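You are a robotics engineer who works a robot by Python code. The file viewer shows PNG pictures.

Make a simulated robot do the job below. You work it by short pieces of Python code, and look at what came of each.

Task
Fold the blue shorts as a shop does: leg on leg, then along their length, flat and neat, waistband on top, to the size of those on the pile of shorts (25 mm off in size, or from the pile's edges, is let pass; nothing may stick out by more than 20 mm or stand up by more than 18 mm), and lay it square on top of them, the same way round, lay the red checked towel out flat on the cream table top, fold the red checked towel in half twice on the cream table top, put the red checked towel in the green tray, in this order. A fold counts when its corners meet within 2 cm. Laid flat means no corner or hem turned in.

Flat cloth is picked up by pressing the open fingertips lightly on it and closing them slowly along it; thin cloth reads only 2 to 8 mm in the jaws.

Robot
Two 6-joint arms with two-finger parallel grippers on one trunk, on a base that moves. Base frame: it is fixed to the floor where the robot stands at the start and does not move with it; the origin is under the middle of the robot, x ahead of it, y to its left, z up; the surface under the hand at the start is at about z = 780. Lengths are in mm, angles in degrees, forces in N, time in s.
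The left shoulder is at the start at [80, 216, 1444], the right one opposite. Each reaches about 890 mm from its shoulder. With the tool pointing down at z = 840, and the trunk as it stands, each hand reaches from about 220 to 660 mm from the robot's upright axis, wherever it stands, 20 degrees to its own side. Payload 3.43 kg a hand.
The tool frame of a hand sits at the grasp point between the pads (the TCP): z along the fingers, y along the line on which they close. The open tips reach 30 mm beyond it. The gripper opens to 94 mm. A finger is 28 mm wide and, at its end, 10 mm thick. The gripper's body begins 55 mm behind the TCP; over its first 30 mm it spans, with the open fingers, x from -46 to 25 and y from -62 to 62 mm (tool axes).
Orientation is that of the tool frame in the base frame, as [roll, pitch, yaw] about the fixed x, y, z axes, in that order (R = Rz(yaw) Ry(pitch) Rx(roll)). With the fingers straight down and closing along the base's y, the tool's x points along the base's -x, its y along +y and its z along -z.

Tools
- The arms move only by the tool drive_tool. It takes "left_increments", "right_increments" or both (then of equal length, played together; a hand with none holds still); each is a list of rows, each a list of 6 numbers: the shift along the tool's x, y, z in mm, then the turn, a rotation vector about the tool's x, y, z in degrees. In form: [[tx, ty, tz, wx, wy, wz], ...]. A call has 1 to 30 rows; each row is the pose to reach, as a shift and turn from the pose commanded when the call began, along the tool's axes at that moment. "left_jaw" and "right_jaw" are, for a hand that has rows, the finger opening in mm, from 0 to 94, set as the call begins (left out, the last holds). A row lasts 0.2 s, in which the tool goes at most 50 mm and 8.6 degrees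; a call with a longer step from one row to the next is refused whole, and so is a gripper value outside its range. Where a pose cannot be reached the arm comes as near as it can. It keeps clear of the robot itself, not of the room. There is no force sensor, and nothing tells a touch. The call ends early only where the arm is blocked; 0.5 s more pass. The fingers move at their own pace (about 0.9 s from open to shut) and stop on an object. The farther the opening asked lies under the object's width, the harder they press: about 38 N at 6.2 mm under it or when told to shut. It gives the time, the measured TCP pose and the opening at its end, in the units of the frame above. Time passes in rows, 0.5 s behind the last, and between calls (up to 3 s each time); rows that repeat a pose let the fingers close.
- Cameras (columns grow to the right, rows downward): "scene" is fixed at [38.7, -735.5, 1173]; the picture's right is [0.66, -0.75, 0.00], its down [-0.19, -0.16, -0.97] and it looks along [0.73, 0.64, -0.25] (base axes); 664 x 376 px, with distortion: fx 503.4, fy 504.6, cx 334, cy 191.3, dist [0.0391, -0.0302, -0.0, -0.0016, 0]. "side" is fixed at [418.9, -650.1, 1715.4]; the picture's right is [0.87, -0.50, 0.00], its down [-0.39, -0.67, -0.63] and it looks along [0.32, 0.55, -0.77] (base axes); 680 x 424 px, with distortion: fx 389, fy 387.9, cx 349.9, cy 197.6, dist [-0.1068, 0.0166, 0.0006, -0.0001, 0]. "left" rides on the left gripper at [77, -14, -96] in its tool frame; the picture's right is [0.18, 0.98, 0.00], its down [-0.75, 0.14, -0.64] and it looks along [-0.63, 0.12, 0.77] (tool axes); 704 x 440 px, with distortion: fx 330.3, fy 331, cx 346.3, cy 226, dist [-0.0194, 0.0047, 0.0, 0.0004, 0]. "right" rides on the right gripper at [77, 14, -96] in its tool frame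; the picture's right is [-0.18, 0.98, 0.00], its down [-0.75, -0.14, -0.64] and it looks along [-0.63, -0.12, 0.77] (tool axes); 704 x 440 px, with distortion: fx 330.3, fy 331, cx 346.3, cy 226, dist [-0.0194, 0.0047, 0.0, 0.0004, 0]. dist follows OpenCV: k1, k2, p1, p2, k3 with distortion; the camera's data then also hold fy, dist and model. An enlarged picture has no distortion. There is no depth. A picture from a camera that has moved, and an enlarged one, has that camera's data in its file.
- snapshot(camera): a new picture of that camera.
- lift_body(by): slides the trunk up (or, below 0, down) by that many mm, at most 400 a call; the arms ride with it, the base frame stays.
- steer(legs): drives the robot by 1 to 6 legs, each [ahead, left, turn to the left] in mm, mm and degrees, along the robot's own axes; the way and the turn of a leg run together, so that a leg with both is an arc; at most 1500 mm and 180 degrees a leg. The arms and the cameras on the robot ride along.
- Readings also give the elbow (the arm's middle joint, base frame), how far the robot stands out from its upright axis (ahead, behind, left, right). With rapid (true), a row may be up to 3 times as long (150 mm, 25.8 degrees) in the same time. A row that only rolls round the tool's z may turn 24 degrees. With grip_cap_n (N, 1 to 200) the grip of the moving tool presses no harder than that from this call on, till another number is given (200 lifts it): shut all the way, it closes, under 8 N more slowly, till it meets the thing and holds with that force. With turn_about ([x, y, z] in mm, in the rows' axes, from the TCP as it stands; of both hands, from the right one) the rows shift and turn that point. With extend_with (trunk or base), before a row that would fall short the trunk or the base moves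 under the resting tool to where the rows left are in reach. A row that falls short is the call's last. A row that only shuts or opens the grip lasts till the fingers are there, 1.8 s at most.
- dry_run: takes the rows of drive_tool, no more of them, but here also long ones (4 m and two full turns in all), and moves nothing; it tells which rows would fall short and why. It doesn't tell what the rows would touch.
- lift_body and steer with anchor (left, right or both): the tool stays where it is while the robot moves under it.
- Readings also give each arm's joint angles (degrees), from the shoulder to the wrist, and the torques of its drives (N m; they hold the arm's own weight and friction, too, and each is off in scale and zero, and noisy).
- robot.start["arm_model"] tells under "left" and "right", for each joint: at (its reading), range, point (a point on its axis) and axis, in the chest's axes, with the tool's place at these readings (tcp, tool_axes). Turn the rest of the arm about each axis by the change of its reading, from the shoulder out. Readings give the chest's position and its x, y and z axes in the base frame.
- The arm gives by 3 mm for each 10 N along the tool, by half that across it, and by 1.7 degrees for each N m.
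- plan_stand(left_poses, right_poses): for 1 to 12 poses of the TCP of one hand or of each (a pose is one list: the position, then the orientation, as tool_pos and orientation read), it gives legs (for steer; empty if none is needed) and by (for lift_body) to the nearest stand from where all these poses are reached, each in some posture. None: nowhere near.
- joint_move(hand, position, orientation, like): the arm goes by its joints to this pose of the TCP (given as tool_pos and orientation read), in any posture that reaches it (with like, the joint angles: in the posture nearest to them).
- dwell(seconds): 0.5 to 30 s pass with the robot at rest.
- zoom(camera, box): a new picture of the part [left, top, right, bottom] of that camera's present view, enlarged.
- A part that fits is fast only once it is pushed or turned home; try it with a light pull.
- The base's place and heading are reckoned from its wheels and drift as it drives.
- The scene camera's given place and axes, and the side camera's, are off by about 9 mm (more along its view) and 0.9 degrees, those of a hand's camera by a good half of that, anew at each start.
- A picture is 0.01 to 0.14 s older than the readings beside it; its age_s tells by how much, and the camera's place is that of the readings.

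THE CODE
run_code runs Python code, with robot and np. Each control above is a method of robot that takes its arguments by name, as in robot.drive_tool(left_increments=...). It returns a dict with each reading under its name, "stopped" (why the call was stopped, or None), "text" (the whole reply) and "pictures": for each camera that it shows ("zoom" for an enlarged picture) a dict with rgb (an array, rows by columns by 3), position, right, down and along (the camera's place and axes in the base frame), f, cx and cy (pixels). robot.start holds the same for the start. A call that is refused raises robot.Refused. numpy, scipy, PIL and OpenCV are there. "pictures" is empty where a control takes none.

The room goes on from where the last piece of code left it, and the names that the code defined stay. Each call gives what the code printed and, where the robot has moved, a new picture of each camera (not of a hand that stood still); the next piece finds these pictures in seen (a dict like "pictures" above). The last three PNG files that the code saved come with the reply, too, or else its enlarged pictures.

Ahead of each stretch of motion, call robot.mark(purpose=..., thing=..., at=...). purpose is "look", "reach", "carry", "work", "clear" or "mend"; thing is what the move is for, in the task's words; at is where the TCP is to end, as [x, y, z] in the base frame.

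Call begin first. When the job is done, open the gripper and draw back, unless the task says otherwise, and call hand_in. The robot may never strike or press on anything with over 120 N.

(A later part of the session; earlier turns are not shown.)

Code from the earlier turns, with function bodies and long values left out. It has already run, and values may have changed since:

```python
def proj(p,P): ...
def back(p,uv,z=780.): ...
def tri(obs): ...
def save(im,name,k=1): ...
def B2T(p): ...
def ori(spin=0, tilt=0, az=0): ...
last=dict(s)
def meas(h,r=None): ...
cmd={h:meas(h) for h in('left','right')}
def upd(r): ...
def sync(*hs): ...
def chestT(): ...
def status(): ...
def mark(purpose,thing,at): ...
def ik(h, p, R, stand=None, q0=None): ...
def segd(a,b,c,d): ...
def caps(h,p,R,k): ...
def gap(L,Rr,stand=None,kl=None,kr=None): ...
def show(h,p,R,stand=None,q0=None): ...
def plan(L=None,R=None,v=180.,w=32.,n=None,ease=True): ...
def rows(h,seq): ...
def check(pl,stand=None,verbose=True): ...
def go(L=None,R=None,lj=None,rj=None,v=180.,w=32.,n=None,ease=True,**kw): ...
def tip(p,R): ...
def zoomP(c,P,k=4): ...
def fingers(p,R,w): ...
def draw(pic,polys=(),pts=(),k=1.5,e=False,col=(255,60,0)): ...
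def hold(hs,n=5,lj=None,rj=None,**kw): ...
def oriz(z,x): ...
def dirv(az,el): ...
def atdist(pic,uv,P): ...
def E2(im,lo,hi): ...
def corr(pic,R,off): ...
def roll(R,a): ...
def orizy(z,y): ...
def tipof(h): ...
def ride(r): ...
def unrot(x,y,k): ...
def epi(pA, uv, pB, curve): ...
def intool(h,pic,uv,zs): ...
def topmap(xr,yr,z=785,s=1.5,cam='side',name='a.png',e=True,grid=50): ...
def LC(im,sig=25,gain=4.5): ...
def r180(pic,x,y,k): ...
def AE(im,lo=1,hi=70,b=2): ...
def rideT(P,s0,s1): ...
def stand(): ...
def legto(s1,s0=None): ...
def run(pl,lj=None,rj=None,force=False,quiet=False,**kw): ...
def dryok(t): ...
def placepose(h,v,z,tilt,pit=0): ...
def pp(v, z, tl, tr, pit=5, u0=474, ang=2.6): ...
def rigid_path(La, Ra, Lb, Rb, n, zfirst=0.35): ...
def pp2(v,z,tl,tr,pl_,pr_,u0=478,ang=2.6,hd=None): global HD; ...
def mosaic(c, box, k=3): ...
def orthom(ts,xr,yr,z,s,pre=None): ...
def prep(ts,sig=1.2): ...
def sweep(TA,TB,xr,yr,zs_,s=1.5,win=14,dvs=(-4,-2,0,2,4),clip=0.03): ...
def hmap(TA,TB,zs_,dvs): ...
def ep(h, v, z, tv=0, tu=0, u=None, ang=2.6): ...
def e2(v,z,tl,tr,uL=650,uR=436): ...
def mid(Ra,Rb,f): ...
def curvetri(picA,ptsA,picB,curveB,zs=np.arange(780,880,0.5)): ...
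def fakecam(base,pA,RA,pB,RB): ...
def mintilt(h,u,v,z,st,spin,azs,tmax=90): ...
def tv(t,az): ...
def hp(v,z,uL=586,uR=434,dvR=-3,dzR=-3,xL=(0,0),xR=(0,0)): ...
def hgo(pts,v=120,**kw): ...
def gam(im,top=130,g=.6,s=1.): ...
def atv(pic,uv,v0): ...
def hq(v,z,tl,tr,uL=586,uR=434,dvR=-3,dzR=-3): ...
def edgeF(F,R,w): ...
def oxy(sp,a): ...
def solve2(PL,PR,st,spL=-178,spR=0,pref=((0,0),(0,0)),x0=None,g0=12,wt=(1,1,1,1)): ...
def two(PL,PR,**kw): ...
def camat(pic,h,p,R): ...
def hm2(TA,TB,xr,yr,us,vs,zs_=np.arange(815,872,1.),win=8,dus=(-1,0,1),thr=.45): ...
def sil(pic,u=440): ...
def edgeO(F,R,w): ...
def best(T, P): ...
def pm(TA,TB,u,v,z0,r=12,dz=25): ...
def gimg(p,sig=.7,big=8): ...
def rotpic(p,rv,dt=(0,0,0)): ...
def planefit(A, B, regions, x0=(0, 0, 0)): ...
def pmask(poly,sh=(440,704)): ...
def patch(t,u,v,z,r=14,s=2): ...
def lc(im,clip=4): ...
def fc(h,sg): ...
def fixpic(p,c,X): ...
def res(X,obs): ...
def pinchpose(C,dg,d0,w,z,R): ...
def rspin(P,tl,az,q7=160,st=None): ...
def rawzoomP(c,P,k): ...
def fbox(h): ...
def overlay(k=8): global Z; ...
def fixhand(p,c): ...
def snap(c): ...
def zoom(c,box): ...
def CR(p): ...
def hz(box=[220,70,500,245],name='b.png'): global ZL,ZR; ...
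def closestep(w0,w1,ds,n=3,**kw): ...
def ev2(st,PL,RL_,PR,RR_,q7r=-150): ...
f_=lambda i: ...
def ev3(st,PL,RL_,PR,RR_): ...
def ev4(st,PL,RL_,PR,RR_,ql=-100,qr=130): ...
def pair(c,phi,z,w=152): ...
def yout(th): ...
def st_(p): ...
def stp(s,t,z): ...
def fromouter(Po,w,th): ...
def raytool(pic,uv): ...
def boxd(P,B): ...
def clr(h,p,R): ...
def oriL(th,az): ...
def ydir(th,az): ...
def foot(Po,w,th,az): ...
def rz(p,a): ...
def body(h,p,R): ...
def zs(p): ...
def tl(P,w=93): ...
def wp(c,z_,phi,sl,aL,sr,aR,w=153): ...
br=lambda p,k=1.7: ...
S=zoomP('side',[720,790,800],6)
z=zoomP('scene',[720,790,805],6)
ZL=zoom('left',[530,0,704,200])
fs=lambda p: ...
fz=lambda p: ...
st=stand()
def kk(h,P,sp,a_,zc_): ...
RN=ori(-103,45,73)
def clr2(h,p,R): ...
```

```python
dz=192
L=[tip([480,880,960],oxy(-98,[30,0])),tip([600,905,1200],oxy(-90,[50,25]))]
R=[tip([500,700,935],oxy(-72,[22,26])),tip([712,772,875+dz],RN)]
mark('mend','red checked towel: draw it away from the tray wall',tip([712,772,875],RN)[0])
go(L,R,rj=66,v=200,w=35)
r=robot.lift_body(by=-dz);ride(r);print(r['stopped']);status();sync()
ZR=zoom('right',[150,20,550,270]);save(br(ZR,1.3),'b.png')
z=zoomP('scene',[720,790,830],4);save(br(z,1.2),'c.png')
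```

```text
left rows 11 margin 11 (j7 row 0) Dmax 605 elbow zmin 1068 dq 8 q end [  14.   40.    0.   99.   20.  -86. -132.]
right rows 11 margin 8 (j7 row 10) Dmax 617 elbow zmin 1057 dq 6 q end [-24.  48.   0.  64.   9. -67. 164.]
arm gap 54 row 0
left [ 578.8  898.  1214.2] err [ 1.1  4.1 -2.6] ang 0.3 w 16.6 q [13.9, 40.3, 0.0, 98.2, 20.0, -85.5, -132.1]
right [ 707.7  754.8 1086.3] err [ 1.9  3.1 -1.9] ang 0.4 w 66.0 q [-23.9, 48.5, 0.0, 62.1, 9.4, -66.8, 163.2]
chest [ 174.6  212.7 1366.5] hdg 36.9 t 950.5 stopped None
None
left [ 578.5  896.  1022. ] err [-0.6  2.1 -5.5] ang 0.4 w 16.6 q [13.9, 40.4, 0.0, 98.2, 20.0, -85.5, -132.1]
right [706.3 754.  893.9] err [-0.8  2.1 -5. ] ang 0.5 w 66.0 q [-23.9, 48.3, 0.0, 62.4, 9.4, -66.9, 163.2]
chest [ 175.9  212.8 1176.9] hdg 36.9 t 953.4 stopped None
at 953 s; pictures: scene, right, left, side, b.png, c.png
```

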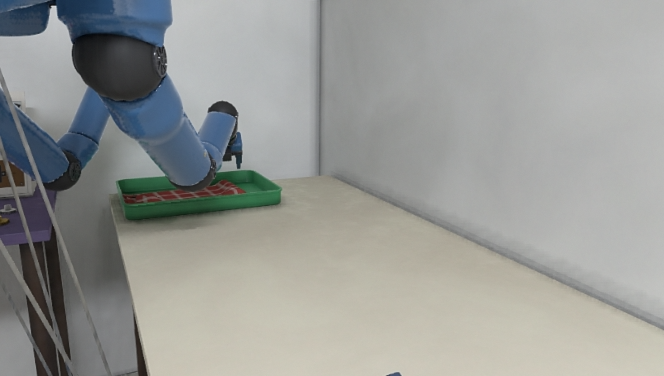

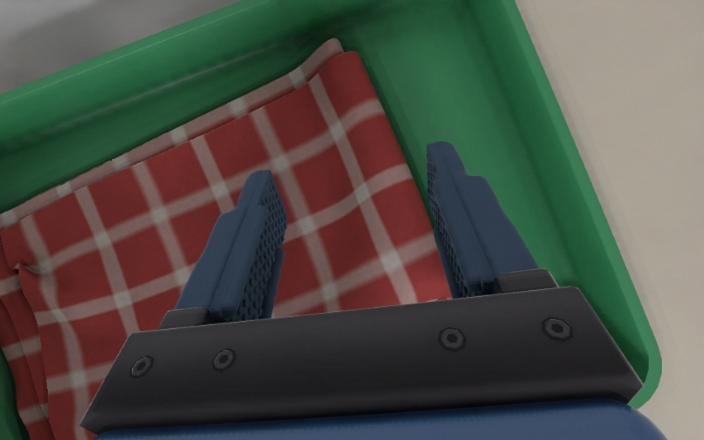

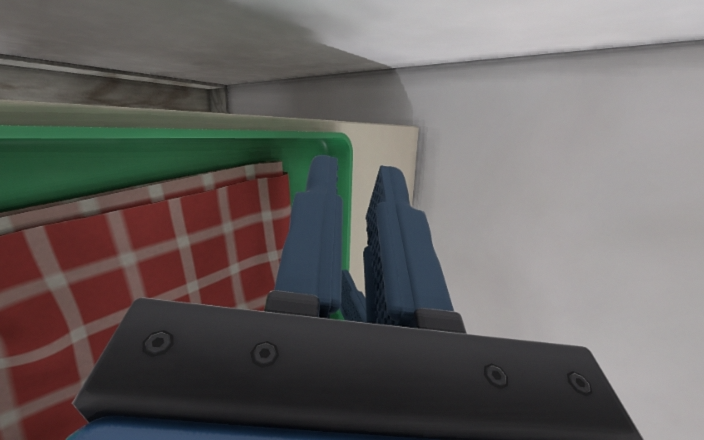

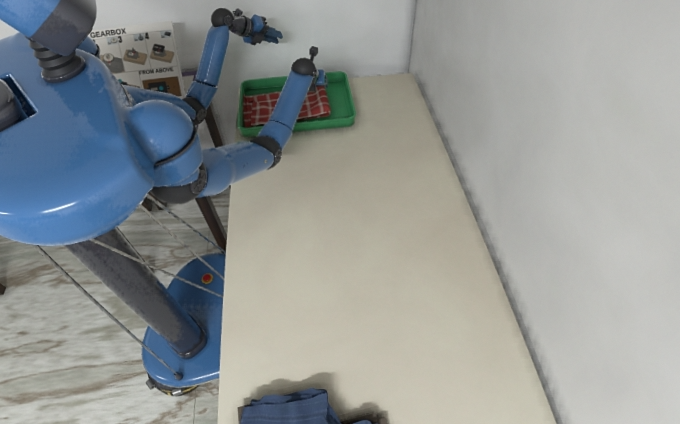

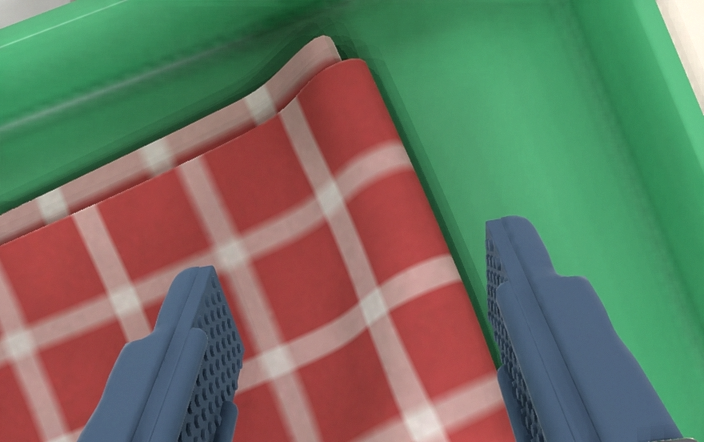

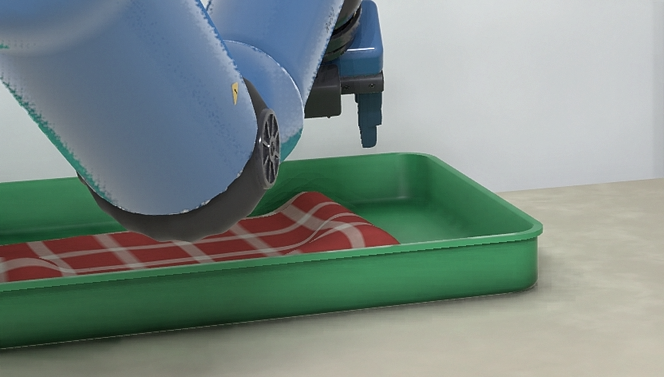

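```python
print([np.round(back(ZR,uv,804)) for uv in [(410,160),(460,275),(498,375)]],np.round(back(ZR,(375,305),806)))
RN=ori(-103,45,73)
P=np.array([725,790,805.])
mark('mend','red checked towel: draw it away from the tray wall',tip(P,RN)[0])
go(None,[tip(P+[-1,-3,28],RN),tip(P,RN)],v=60)
ZR=zoom('right',[190,50,510,250]);save(br(ZR,1.3),'b.png')
z=zoomP('scene',[730,790,810],6);save(br(z,1.3),'c.png')
```

```text
[array([753., 830., 804.]), array([753., 781., 804.]), array([752., 741., 804.])] [719. 782. 806.]
right rows 7 margin 9 (j7 row 0) Dmax 657 elbow zmin 965 dq 3 q end [-24.  51.   0.  45.  11. -52. 160.]
arm gap 147 row 0
left [ 577.4  897.2 1021.5] err [-1.   1.2 -0.5] ang 0.0 w 16.6 q [13.9, 40.3, 0.0, 98.2, 20.0, -85.5, -132.1]
right [718.  771.5 827. ] err [-0.8  1.8  0.8] ang 0.4 w 66.0 q [-23.8, 50.9, 0.0, 44.9, 10.7, -51.8, 160.5]
chest [ 176.2  213.3 1176.9] hdg 36.9 t 955.0 stopped None
at 955 s; pictures: scene, right, side, b.png, c.png
```

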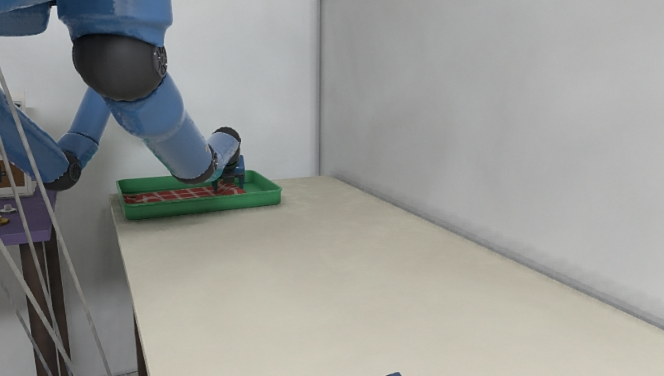

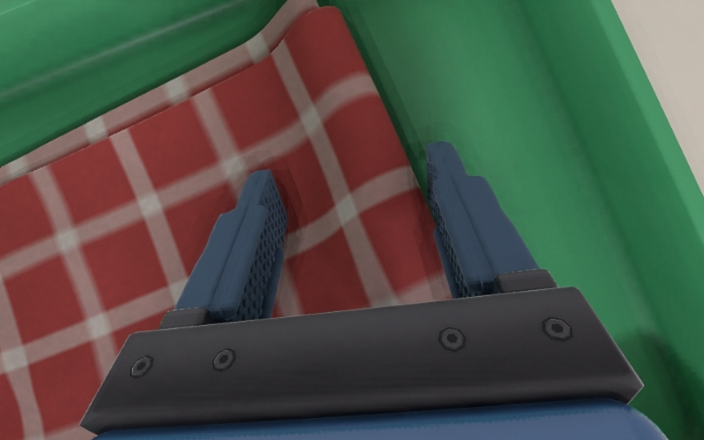

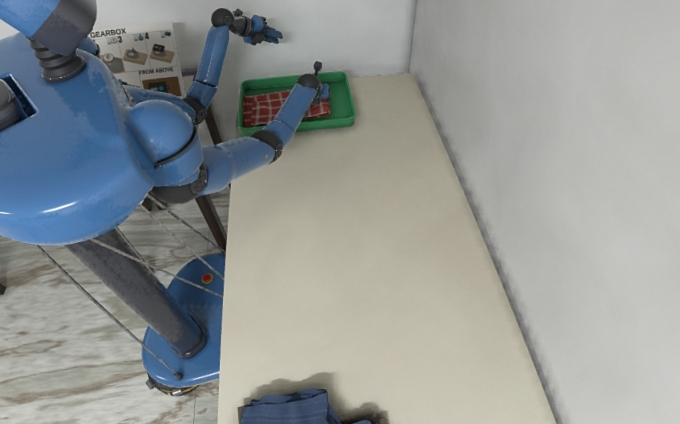

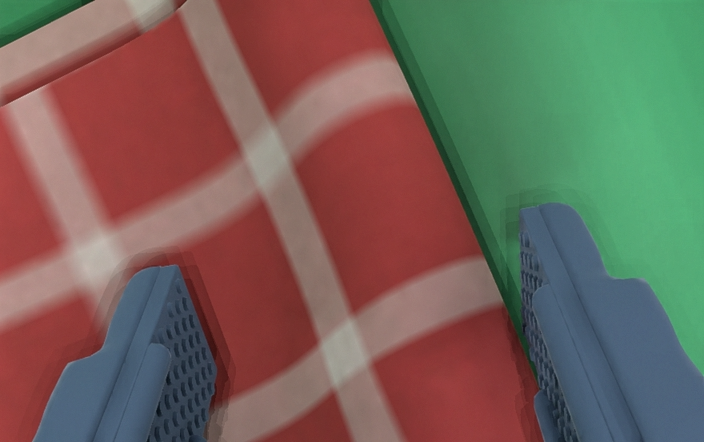

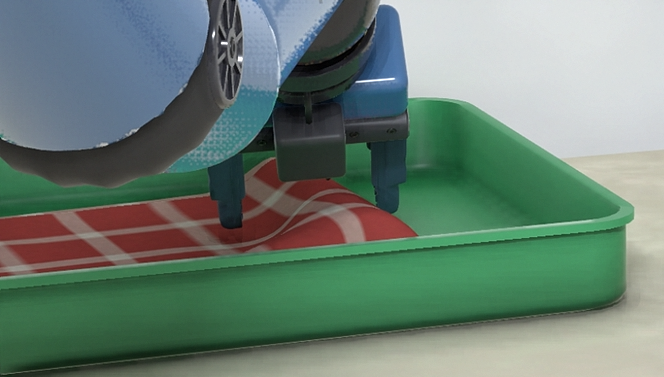

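```python
P=tipof('right')
pl={'right':[tip(P+[-x,0,-1.8],RN) for x in (0,1,2,3,4,5,6,6,6,6,6,6,6,6)]}
run(pl,rj=0,quiet=True,grip_cap_n=16);status()
ZR=zoom('right',[190,20,510,220]);save(br(ZR,1.3),'b.png')
z=zoomP('scene',[730,790,810],6);save(br(z,1.3),'c.png')
```

```text
left [ 577.4  897.3 1021.3] err [-1.1  1.3 -0.7] ang 0.0 w 16.6 q [13.9, 40.3, 0.0, 98.2, 20.0, -85.5, -132.1]
right [711.6 770.8 823.8] err [-1.2  1.1 -0.6] ang 0.3 w 5.9 q [-24.2, 50.1, 0.0, 46.2, 10.4, -52.4, 161.2]
chest [ 176.2  213.2 1176.8] hdg 36.9 t 958.5 stopped None
at 959 s; pictures: scene, right, side, b.png, c.png
```

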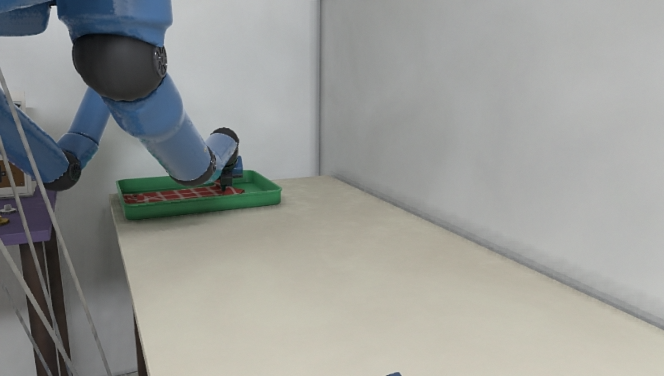

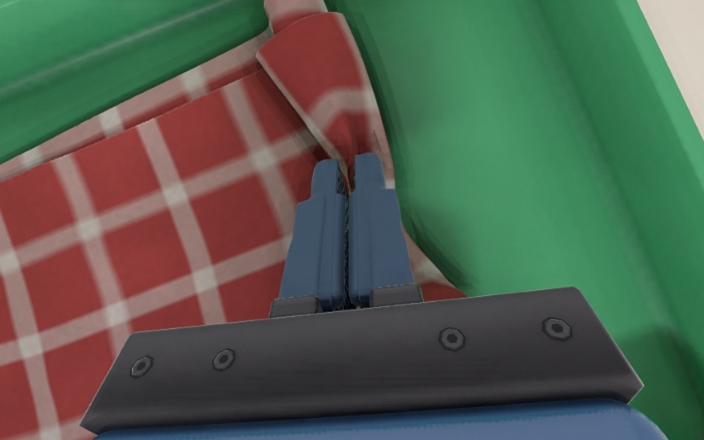

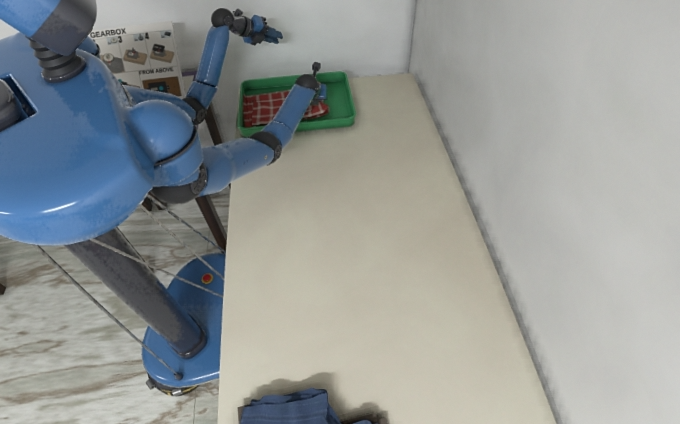

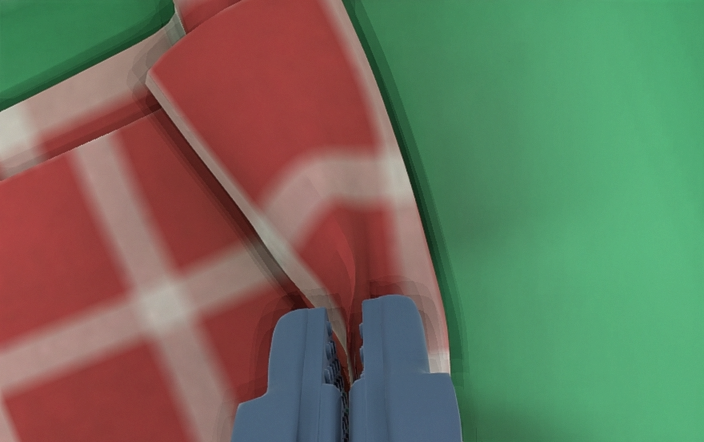

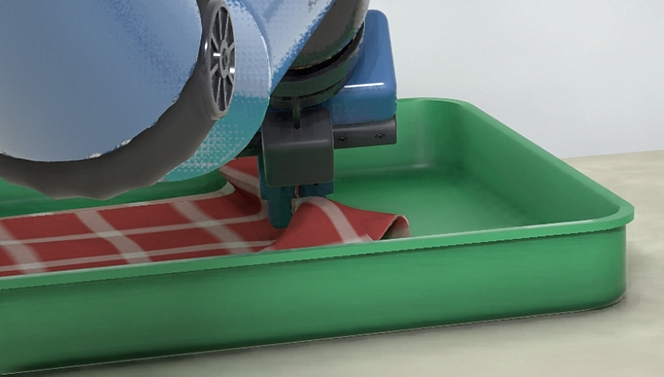

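```python
P=tipof('right')
R=[tip(P+[8,0,6],RN),tip(P+[55,-2,9],ori(-100,47,70))]
print(clr2('right',*R[-1]))
mark('mend','red checked towel: draw it away from the tray wall',R[-1][0])
go(None,R,v=45)
S=topmap((400,850),(610,950),793,1.8,name='a.png',e=False)
z=zoomP('scene',[600,790,810],3.2);save(br(z,1.3),'c.png')
```

```text
rim 26 lowest 829
right rows 8 margin 11 (j7 row 0) Dmax 672 elbow zmin 974 dq 2 q end [-20.  56.   0.  34.  13. -45. 152.]
arm gap 160 row 0
left [ 577.4  897.2 1021.3] err [-1.   1.2 -0.7] ang 0.0 w 16.6 q [13.9, 40.3, 0.0, 98.2, 20.0, -85.5, -132.1]
right [766.3 769.  833.3] err [-0.2  1.6  0.6] ang 0.4 w 6.0 q [-20.4, 56.6, 0.0, 33.9, 13.3, -45.0, 152.2]
chest [ 176.2  213.3 1176.8] hdg 36.9 t 961.1 stopped None
at 962 s; pictures: scene, right, side, a.png, c.png
```

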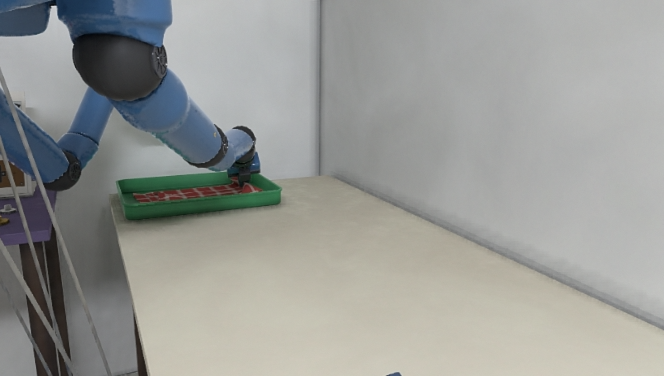

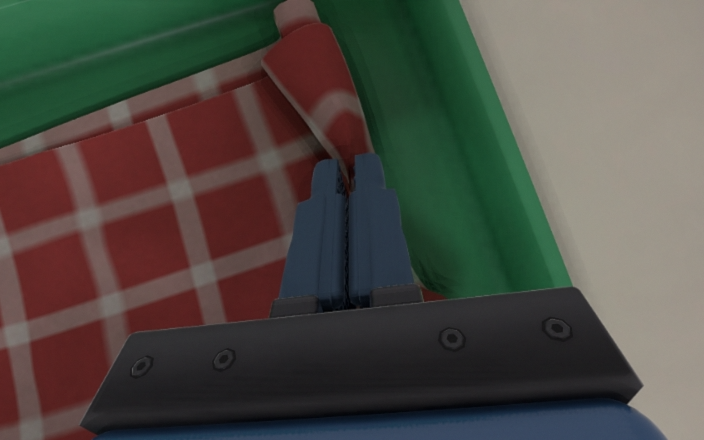

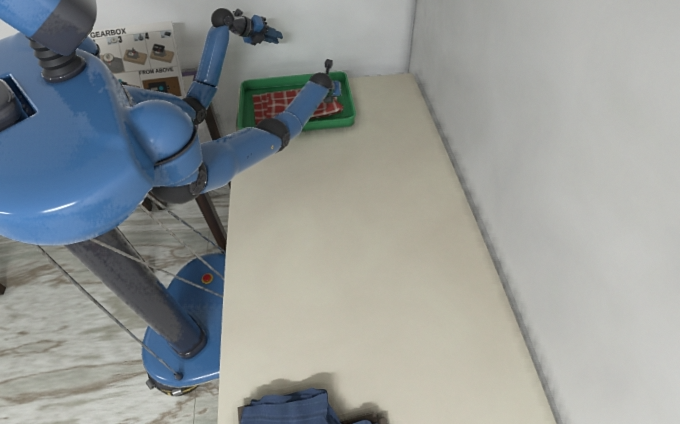

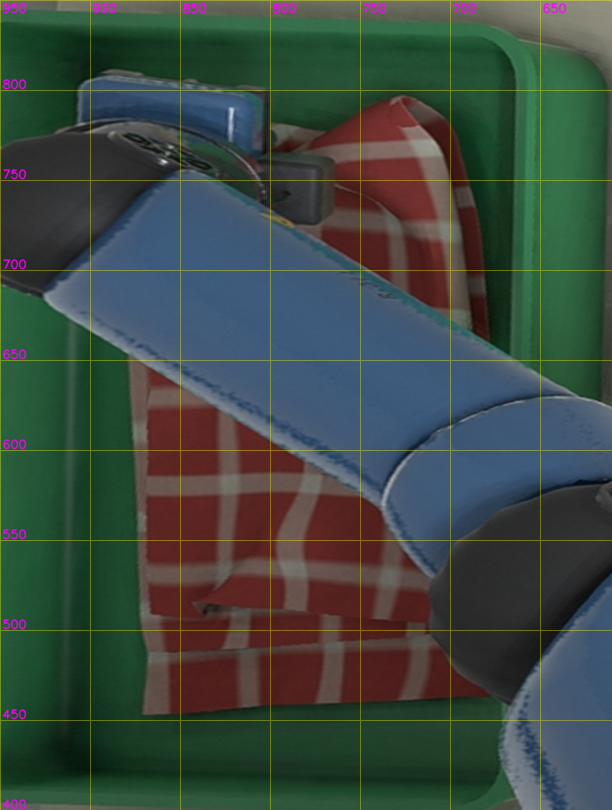

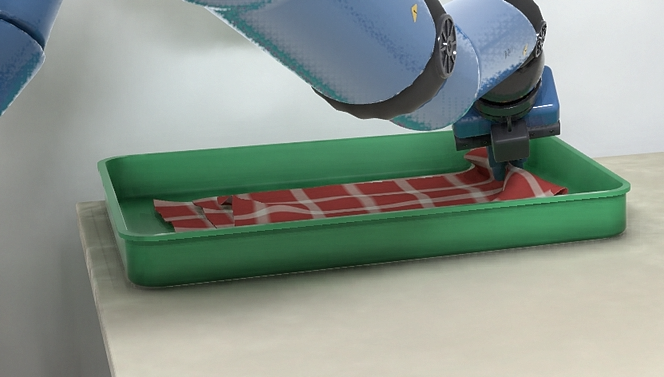

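```python
P=tipof('right');Rq=cmd['right'][1]
R=[tip(P+[0,0,2],Rq),tip(P+[2,-8,22],Rq),tip(P+[-12,-22,70],ori(-98,44,70))]
mark('clear','red checked towel',R[-1][0])
pl=plan(None,R,v=70);pl={'right':[cmd['right']]*2+pl['right']}
run(pl,rj=44,grip_cap_n=200,quiet=True)
r=robot.lift_body(by=170);ride(r);print(r['stopped']);status();sync()
S=topmap((400,850),(610,950),793,1.8,name='a.png',e=False)
z=zoomP('scene',[620,790,810],3.2);save(br(z,1.3),'c.png')
```

```text
None
left [ 579.   898.  1190.7] err [ 1.5  2.1 -0.9] ang 0.0 w 16.6 q [14.0, 40.4, 0.0, 98.0, 20.1, -85.4, -132.2]
right [ 755.8  748.4 1073. ] err [ 1.9  2.2 -0.4] ang 0.3 w 43.5 q [-20.4, 52.9, 0.0, 55.4, 9.8, -65.2, 154.7]
chest [ 175.4  213.2 1346.8] hdg 36.9 t 967.8 stopped None
at 968 s; pictures: scene, right, left, side, a.png, c.png
```

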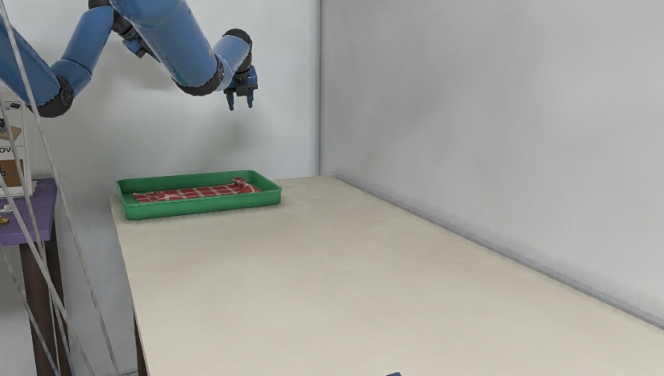

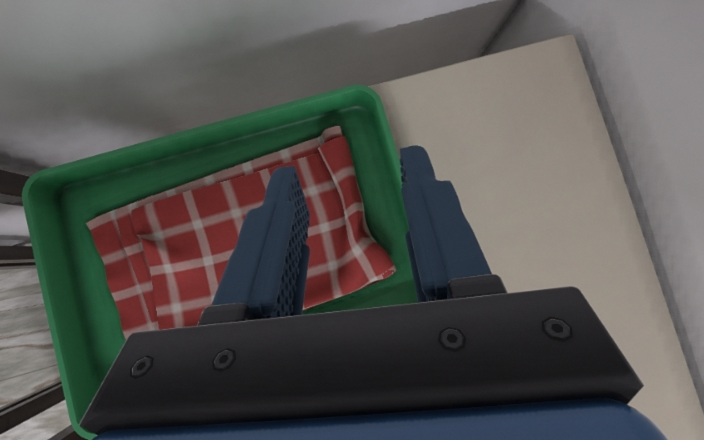

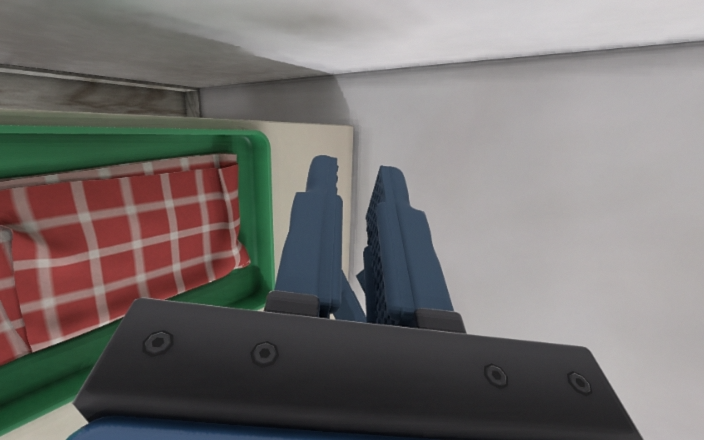

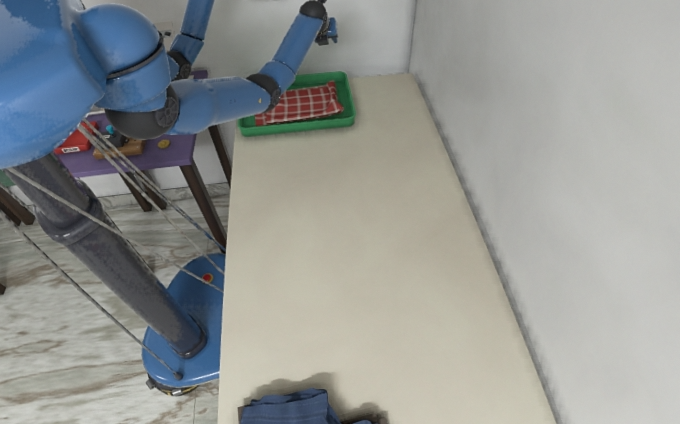

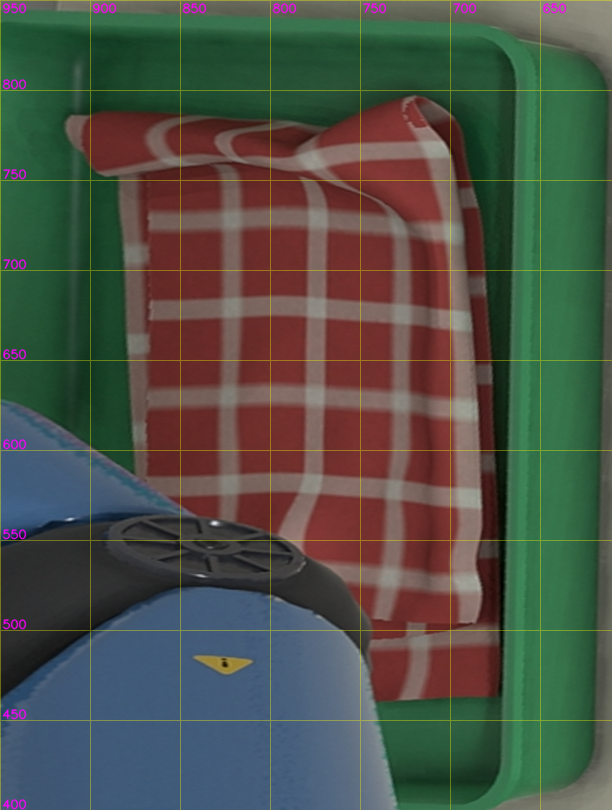

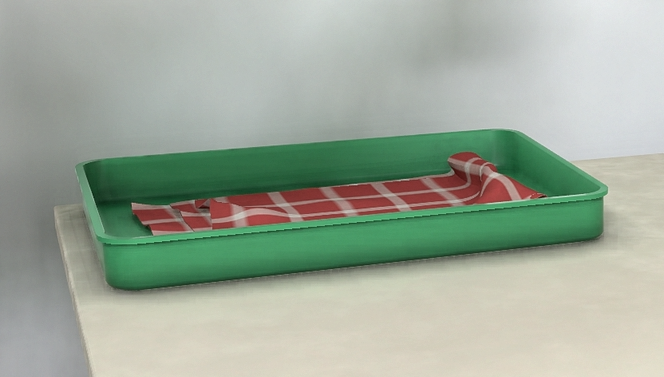

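```python
RL=oxy(-90,[13,0]);RR=oxy(0,[0,18])
L=[tip([530,870,930],oxy(-90,[25,8])),tip([503,858,806],RL)]
R=[tip([580,712,920],oxy(-35,[6,27])),tip([532,702,808],RR)]
print(clr2('left',*L[-1]),clr2('right',*R[-1]))
mark('mend','red checked towel: slide the upper plies until the corners meet',L[-1][0])
go(L,R,lj=0,rj=0,v=190,w=38)
hz([200,40,520,240])
S=topmap((400,650),(610,950),793,2.4,name='a.png',e=False)
z=zoomP('scene',[500,790,810],5);save(br(z,1.3),'c.png')
```

```text
rim 50 lowest 875 rim 44 lowest 870
left rows 15 margin 24 (j6 row 7) Dmax 627 elbow zmin 1049 dq 5 q end [  14.   32.    0.   60.   10.  -84. -142.]
right rows 15 margin 20 (j7 row 0) Dmax 647 elbow zmin 1068 dq 7 q end [-36.  37.   0.  50.   5. -70.  72.]
arm gap 64 row 11
left [495.4 858.4 836.3] err [-0.8  0.4  1.1] ang 0.4 w 0.0 q [14.3, 32.2, 0.0, 60.4, 9.9, -84.3, -141.4]
right [531.2 690.7 838.3] err [-0.8 -2.   1.8] ang 0.4 w 0.1 q [-36.4, 36.7, 0.0, 52.1, 5.4, -71.5, 72.1]
chest [ 174.   212.6 1345.2] hdg 36.9 t 971.2 stopped None
at 971 s; pictures: scene, right, left, side, b.png, a.png, c.png
```

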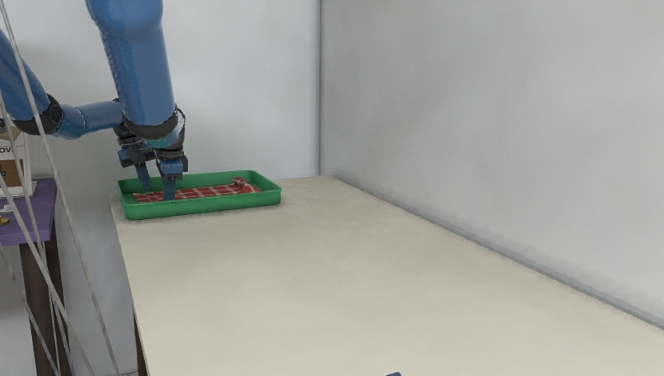

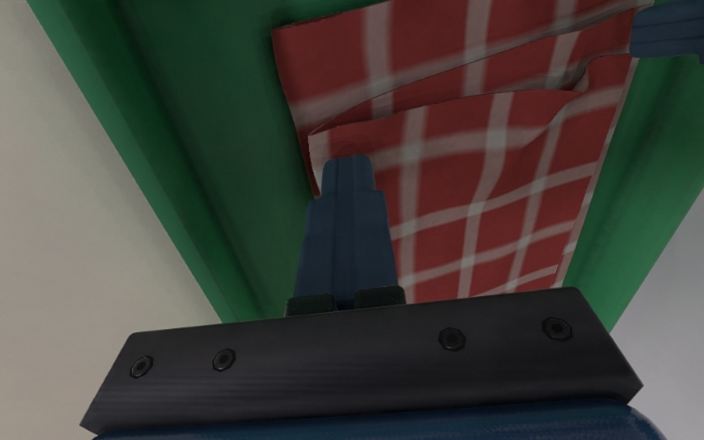

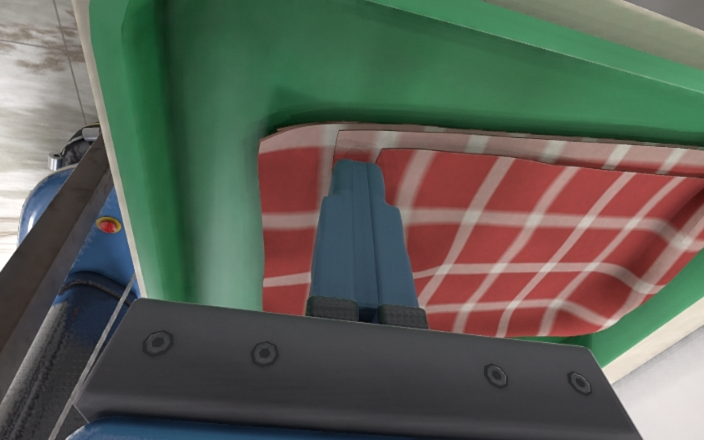

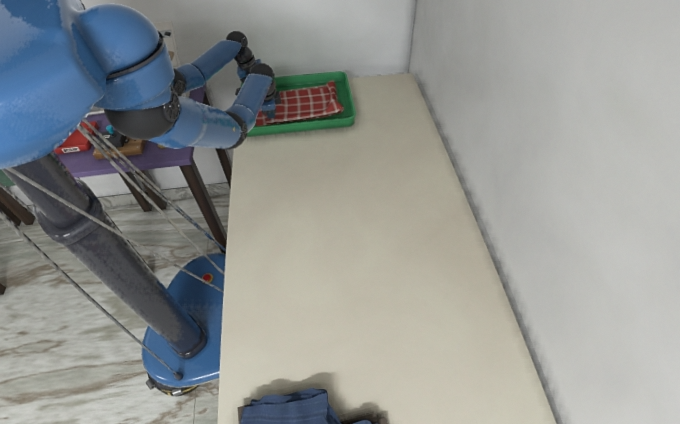

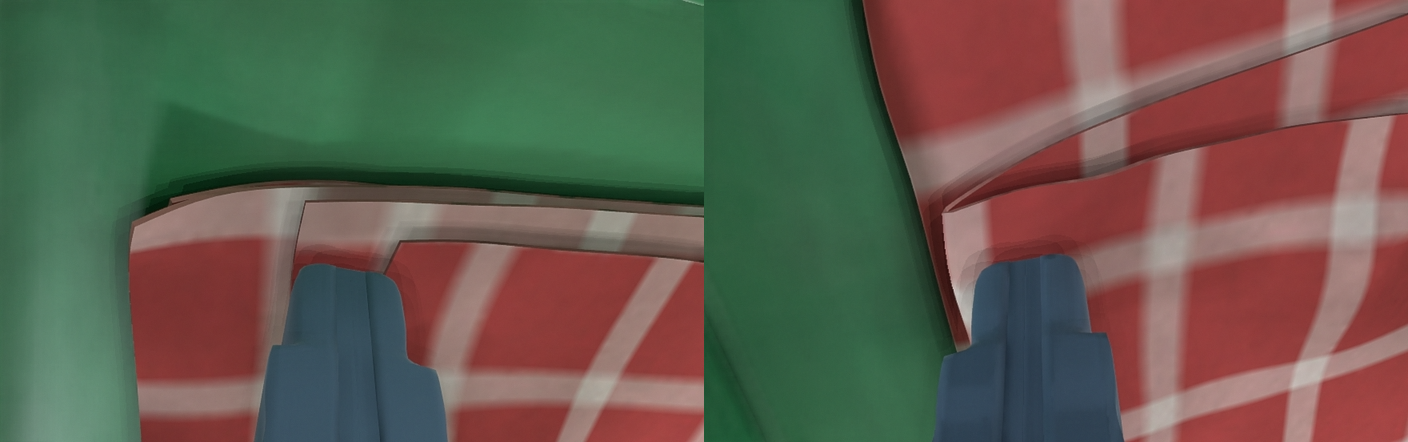

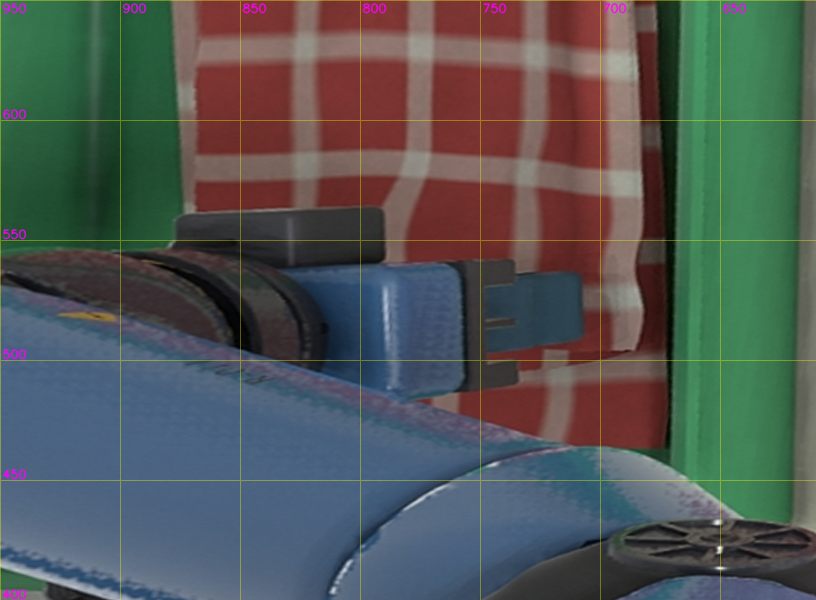

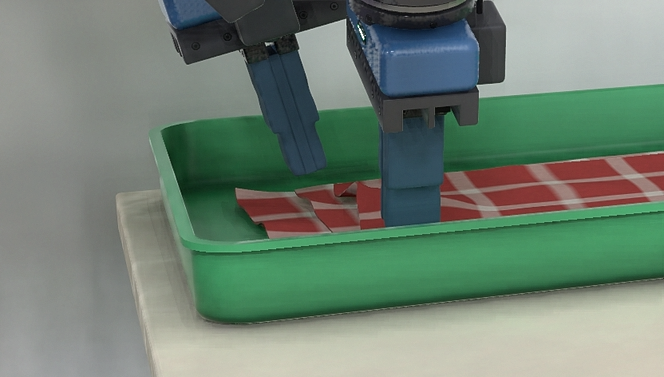

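```python
a=snap('left');b=snap('right')
print('A',tri([(ZL,(133,222)),(z,(235,187))]))
for n,uv,zz_ in (('B',(170,199),790),('C',(305,202),791),('D',(401,241),793)): print(n,np.round(back(ZL,uv,zz_),1))
print('C',tri([(ZL,(305,202)),(z,(296,190))]),'D',tri([(ZL,(401,241)),(b,(637,57))]))
print('CD nose',np.round(back(ZR,(239,212),797),1),tri([(ZR,(239,212)),(S,proj(S,np.array([505,684,793.])))]),'AB nose',np.round(back(b,(272,31),790),1))
for h in('left','right'): m=meas(h);print(h,m[0]+30*m[1][:,2])
print('stripe x',tri([(a,(511,217)),(b,(535,214))]) )
```

```text
A (array([458.8, 872.1, 798.2]), [2.3, 2.3])
B [468.3 873.1 790. ]
C [494.7 875.2 791. ]
D [516.6 869.1 793. ]
C (array([492.6, 876. , 792. ]), [1.7, 1.7]) D (array([517.5, 870.2, 796.1]), [2.1, 2.1])
CD nose [507.6 690.  797. ] (array([507.1, 689.4, 790.9]), [3.1, 3.1]) AB nose [467.6 687.9 790. ]
left [502.1 858.6 807.1]
right [531.1 700.  809.8]
stripe x (array([612.9, 829.6, 793.5]), [0.9, 0.9])
at 971 s; pictures: none, as the robot has not moved
```

```python
go([tip([509,859,791.3],RL)],[tip([532,705,793],RR)],v=30,quiet=True);status()
hz([240,90,480,240])
print(last['left_joint torques'],last['right_joint torques'])
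```

```text
left [500.9 859.  821.7] err [-1.4 -0.   1.2] ang 0.4 w 0.0 q [13.9, 33.5, 0.0, 55.6, 9.9, -80.8, -141.5]
right [530.4 694.2 822.8] err [-1.6 -1.5  1.3] ang 0.3 w 0.1 q [-36.5, 38.2, 0.0, 46.5, 5.6, -67.5, 71.8]
chest [ 174.   212.7 1345.2] hdg 36.9 t 972.4 stopped None
[0.76, 25.27, 1.07, 10.43, 0.22, 0.56, -0.06] [0.33, 20.37, 0.3, 7.75, 0.03, 0.28, 0.2]
at 972 s; pictures: scene, right, left, side, b.png
```

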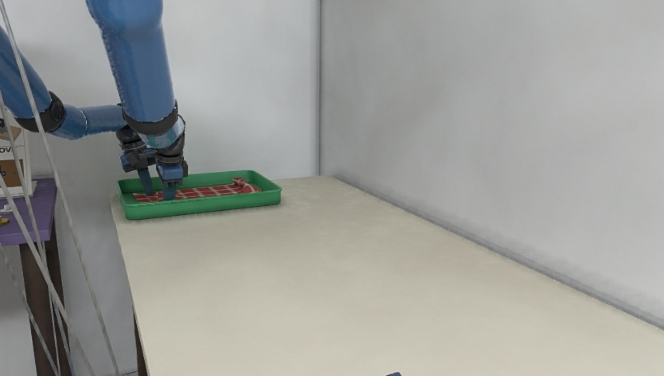

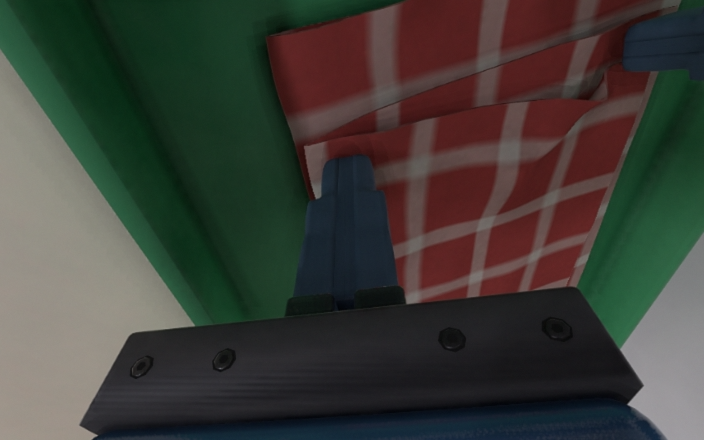

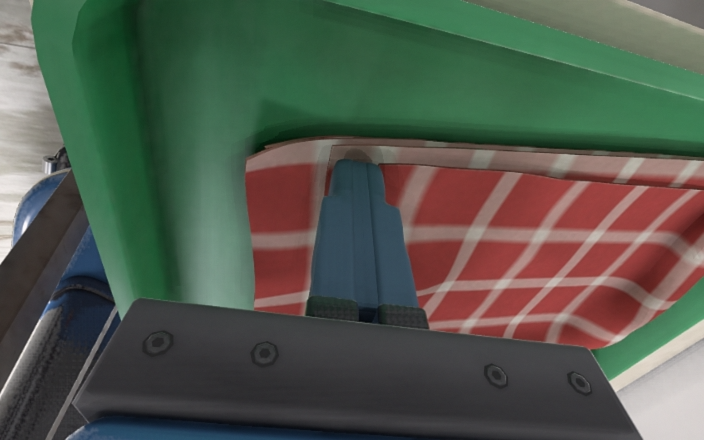

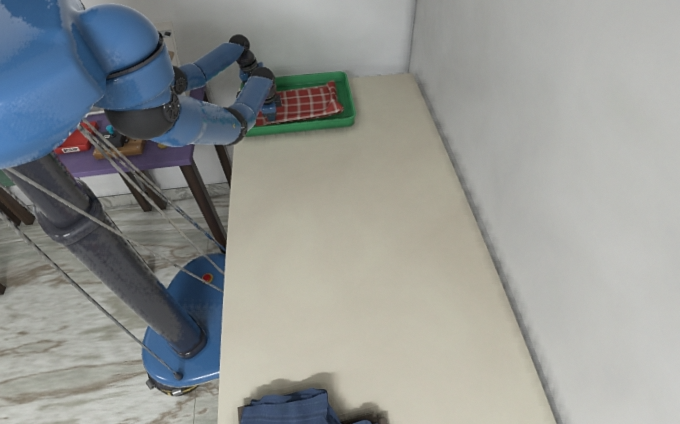

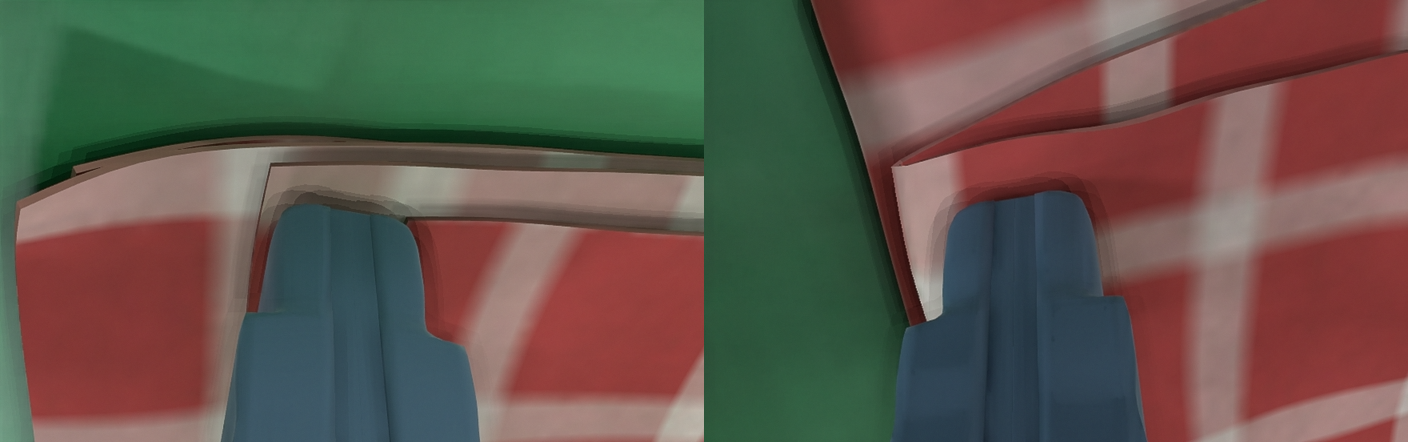

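```python
go([tip([509,859,788.8],RL),tip([499,859,788.8],RL)],[tip([532,705,790.5],RR),tip([519,704.5,790.5],RR)],v=16,quiet=True);status()
hz([220,70,500,245])
```

```text
left [491.3 860.1 819. ] err [-1.   1.1  1. ] ang 0.4 w 0.0 q [14.8, 32.2, 0.0, 57.4, 10.0, -81.4, -142.3]
right [516.4 691.9 820.2] err [-2.6 -3.3  1.2] ang 0.3 w 0.1 q [-37.7, 37.3, 0.0, 47.7, 5.1, -67.7, 73.2]
chest [ 174.   212.8 1345.2] hdg 36.9 t 974.0 stopped None
at 974 s; pictures: scene, right, left, side, b.png
```

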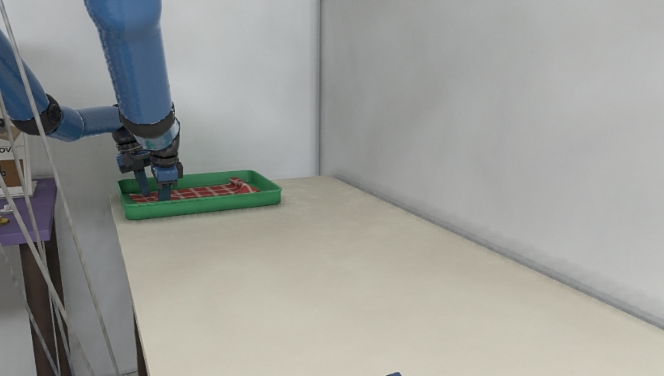

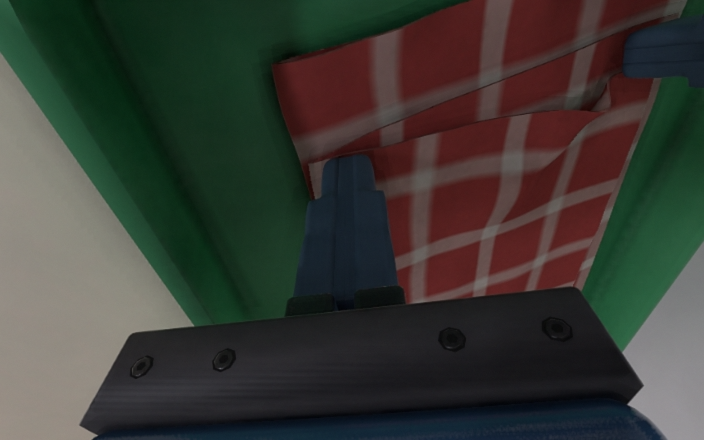

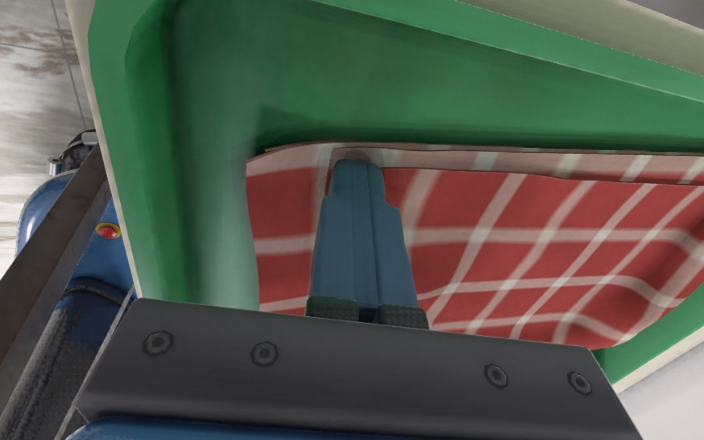

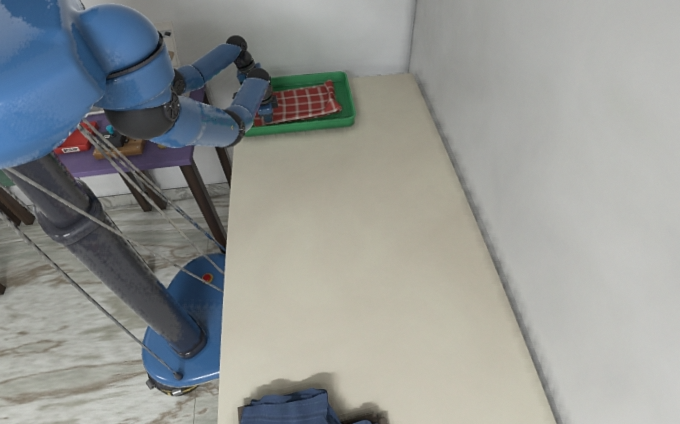

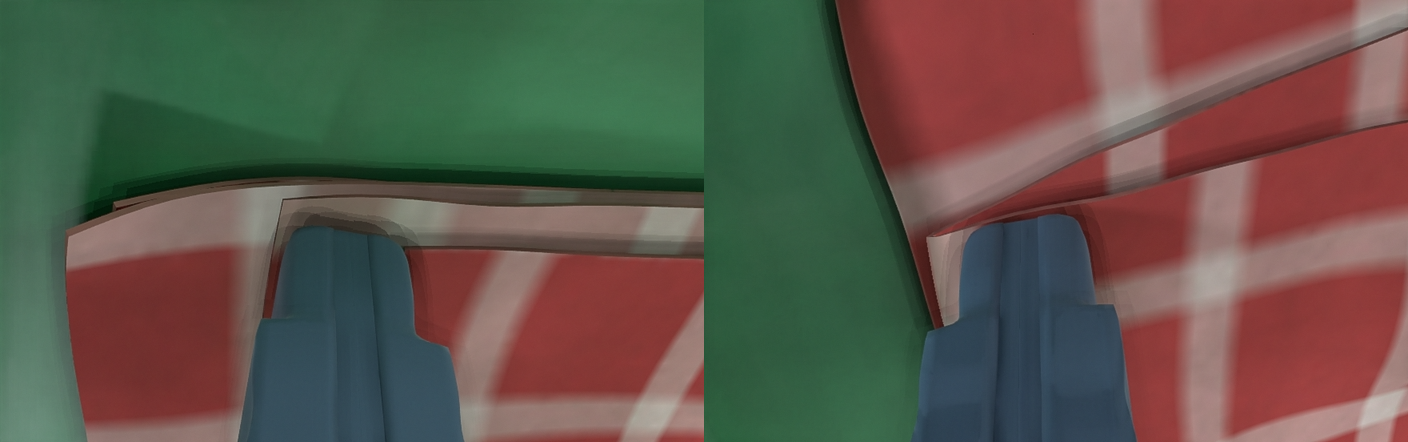

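```python
def tipsL():
    return [np.round(back(ZL,uv,zz_)[:2],1) for uv,zz_ in PT]
PT=[((67,236),795),((114,202),787),((283,199),788)];print(tipsL(),np.round(back(ZR,(224,237),792),1),np.round(back(snap('right'),(274,65),787),1))
go([tip([499,859,785.5],RL),tip([492,859,785.5],RL)],[tip([519,704.5,787],RR),tip([511,705,787],RR)],v=14,quiet=True);status()
hz([220,70,500,245])
```

```text
[array([452.6, 871. ]), array([459.7, 872.8]), array([486.5, 875.8])] [501.2 687.8 792. ] [463.5 686.1 787. ]
left [485.3 859.2 819.2] err [0.  0.2 4.5] ang 0.5 w 0.0 q [15.3, 31.4, 0.0, 58.4, 10.2, -81.5, -142.9]
right [510.9 691.9 818.5] err [-0.1 -3.9  3. ] ang 0.3 w 0.1 q [-38.5, 36.9, 0.0, 48.0, 4.8, -67.4, 74.1]
chest [ 174.1  211.6 1345. ] hdg 36.9 t 975.4 stopped None
at 975 s; pictures: scene, right, left, side, b.png
```

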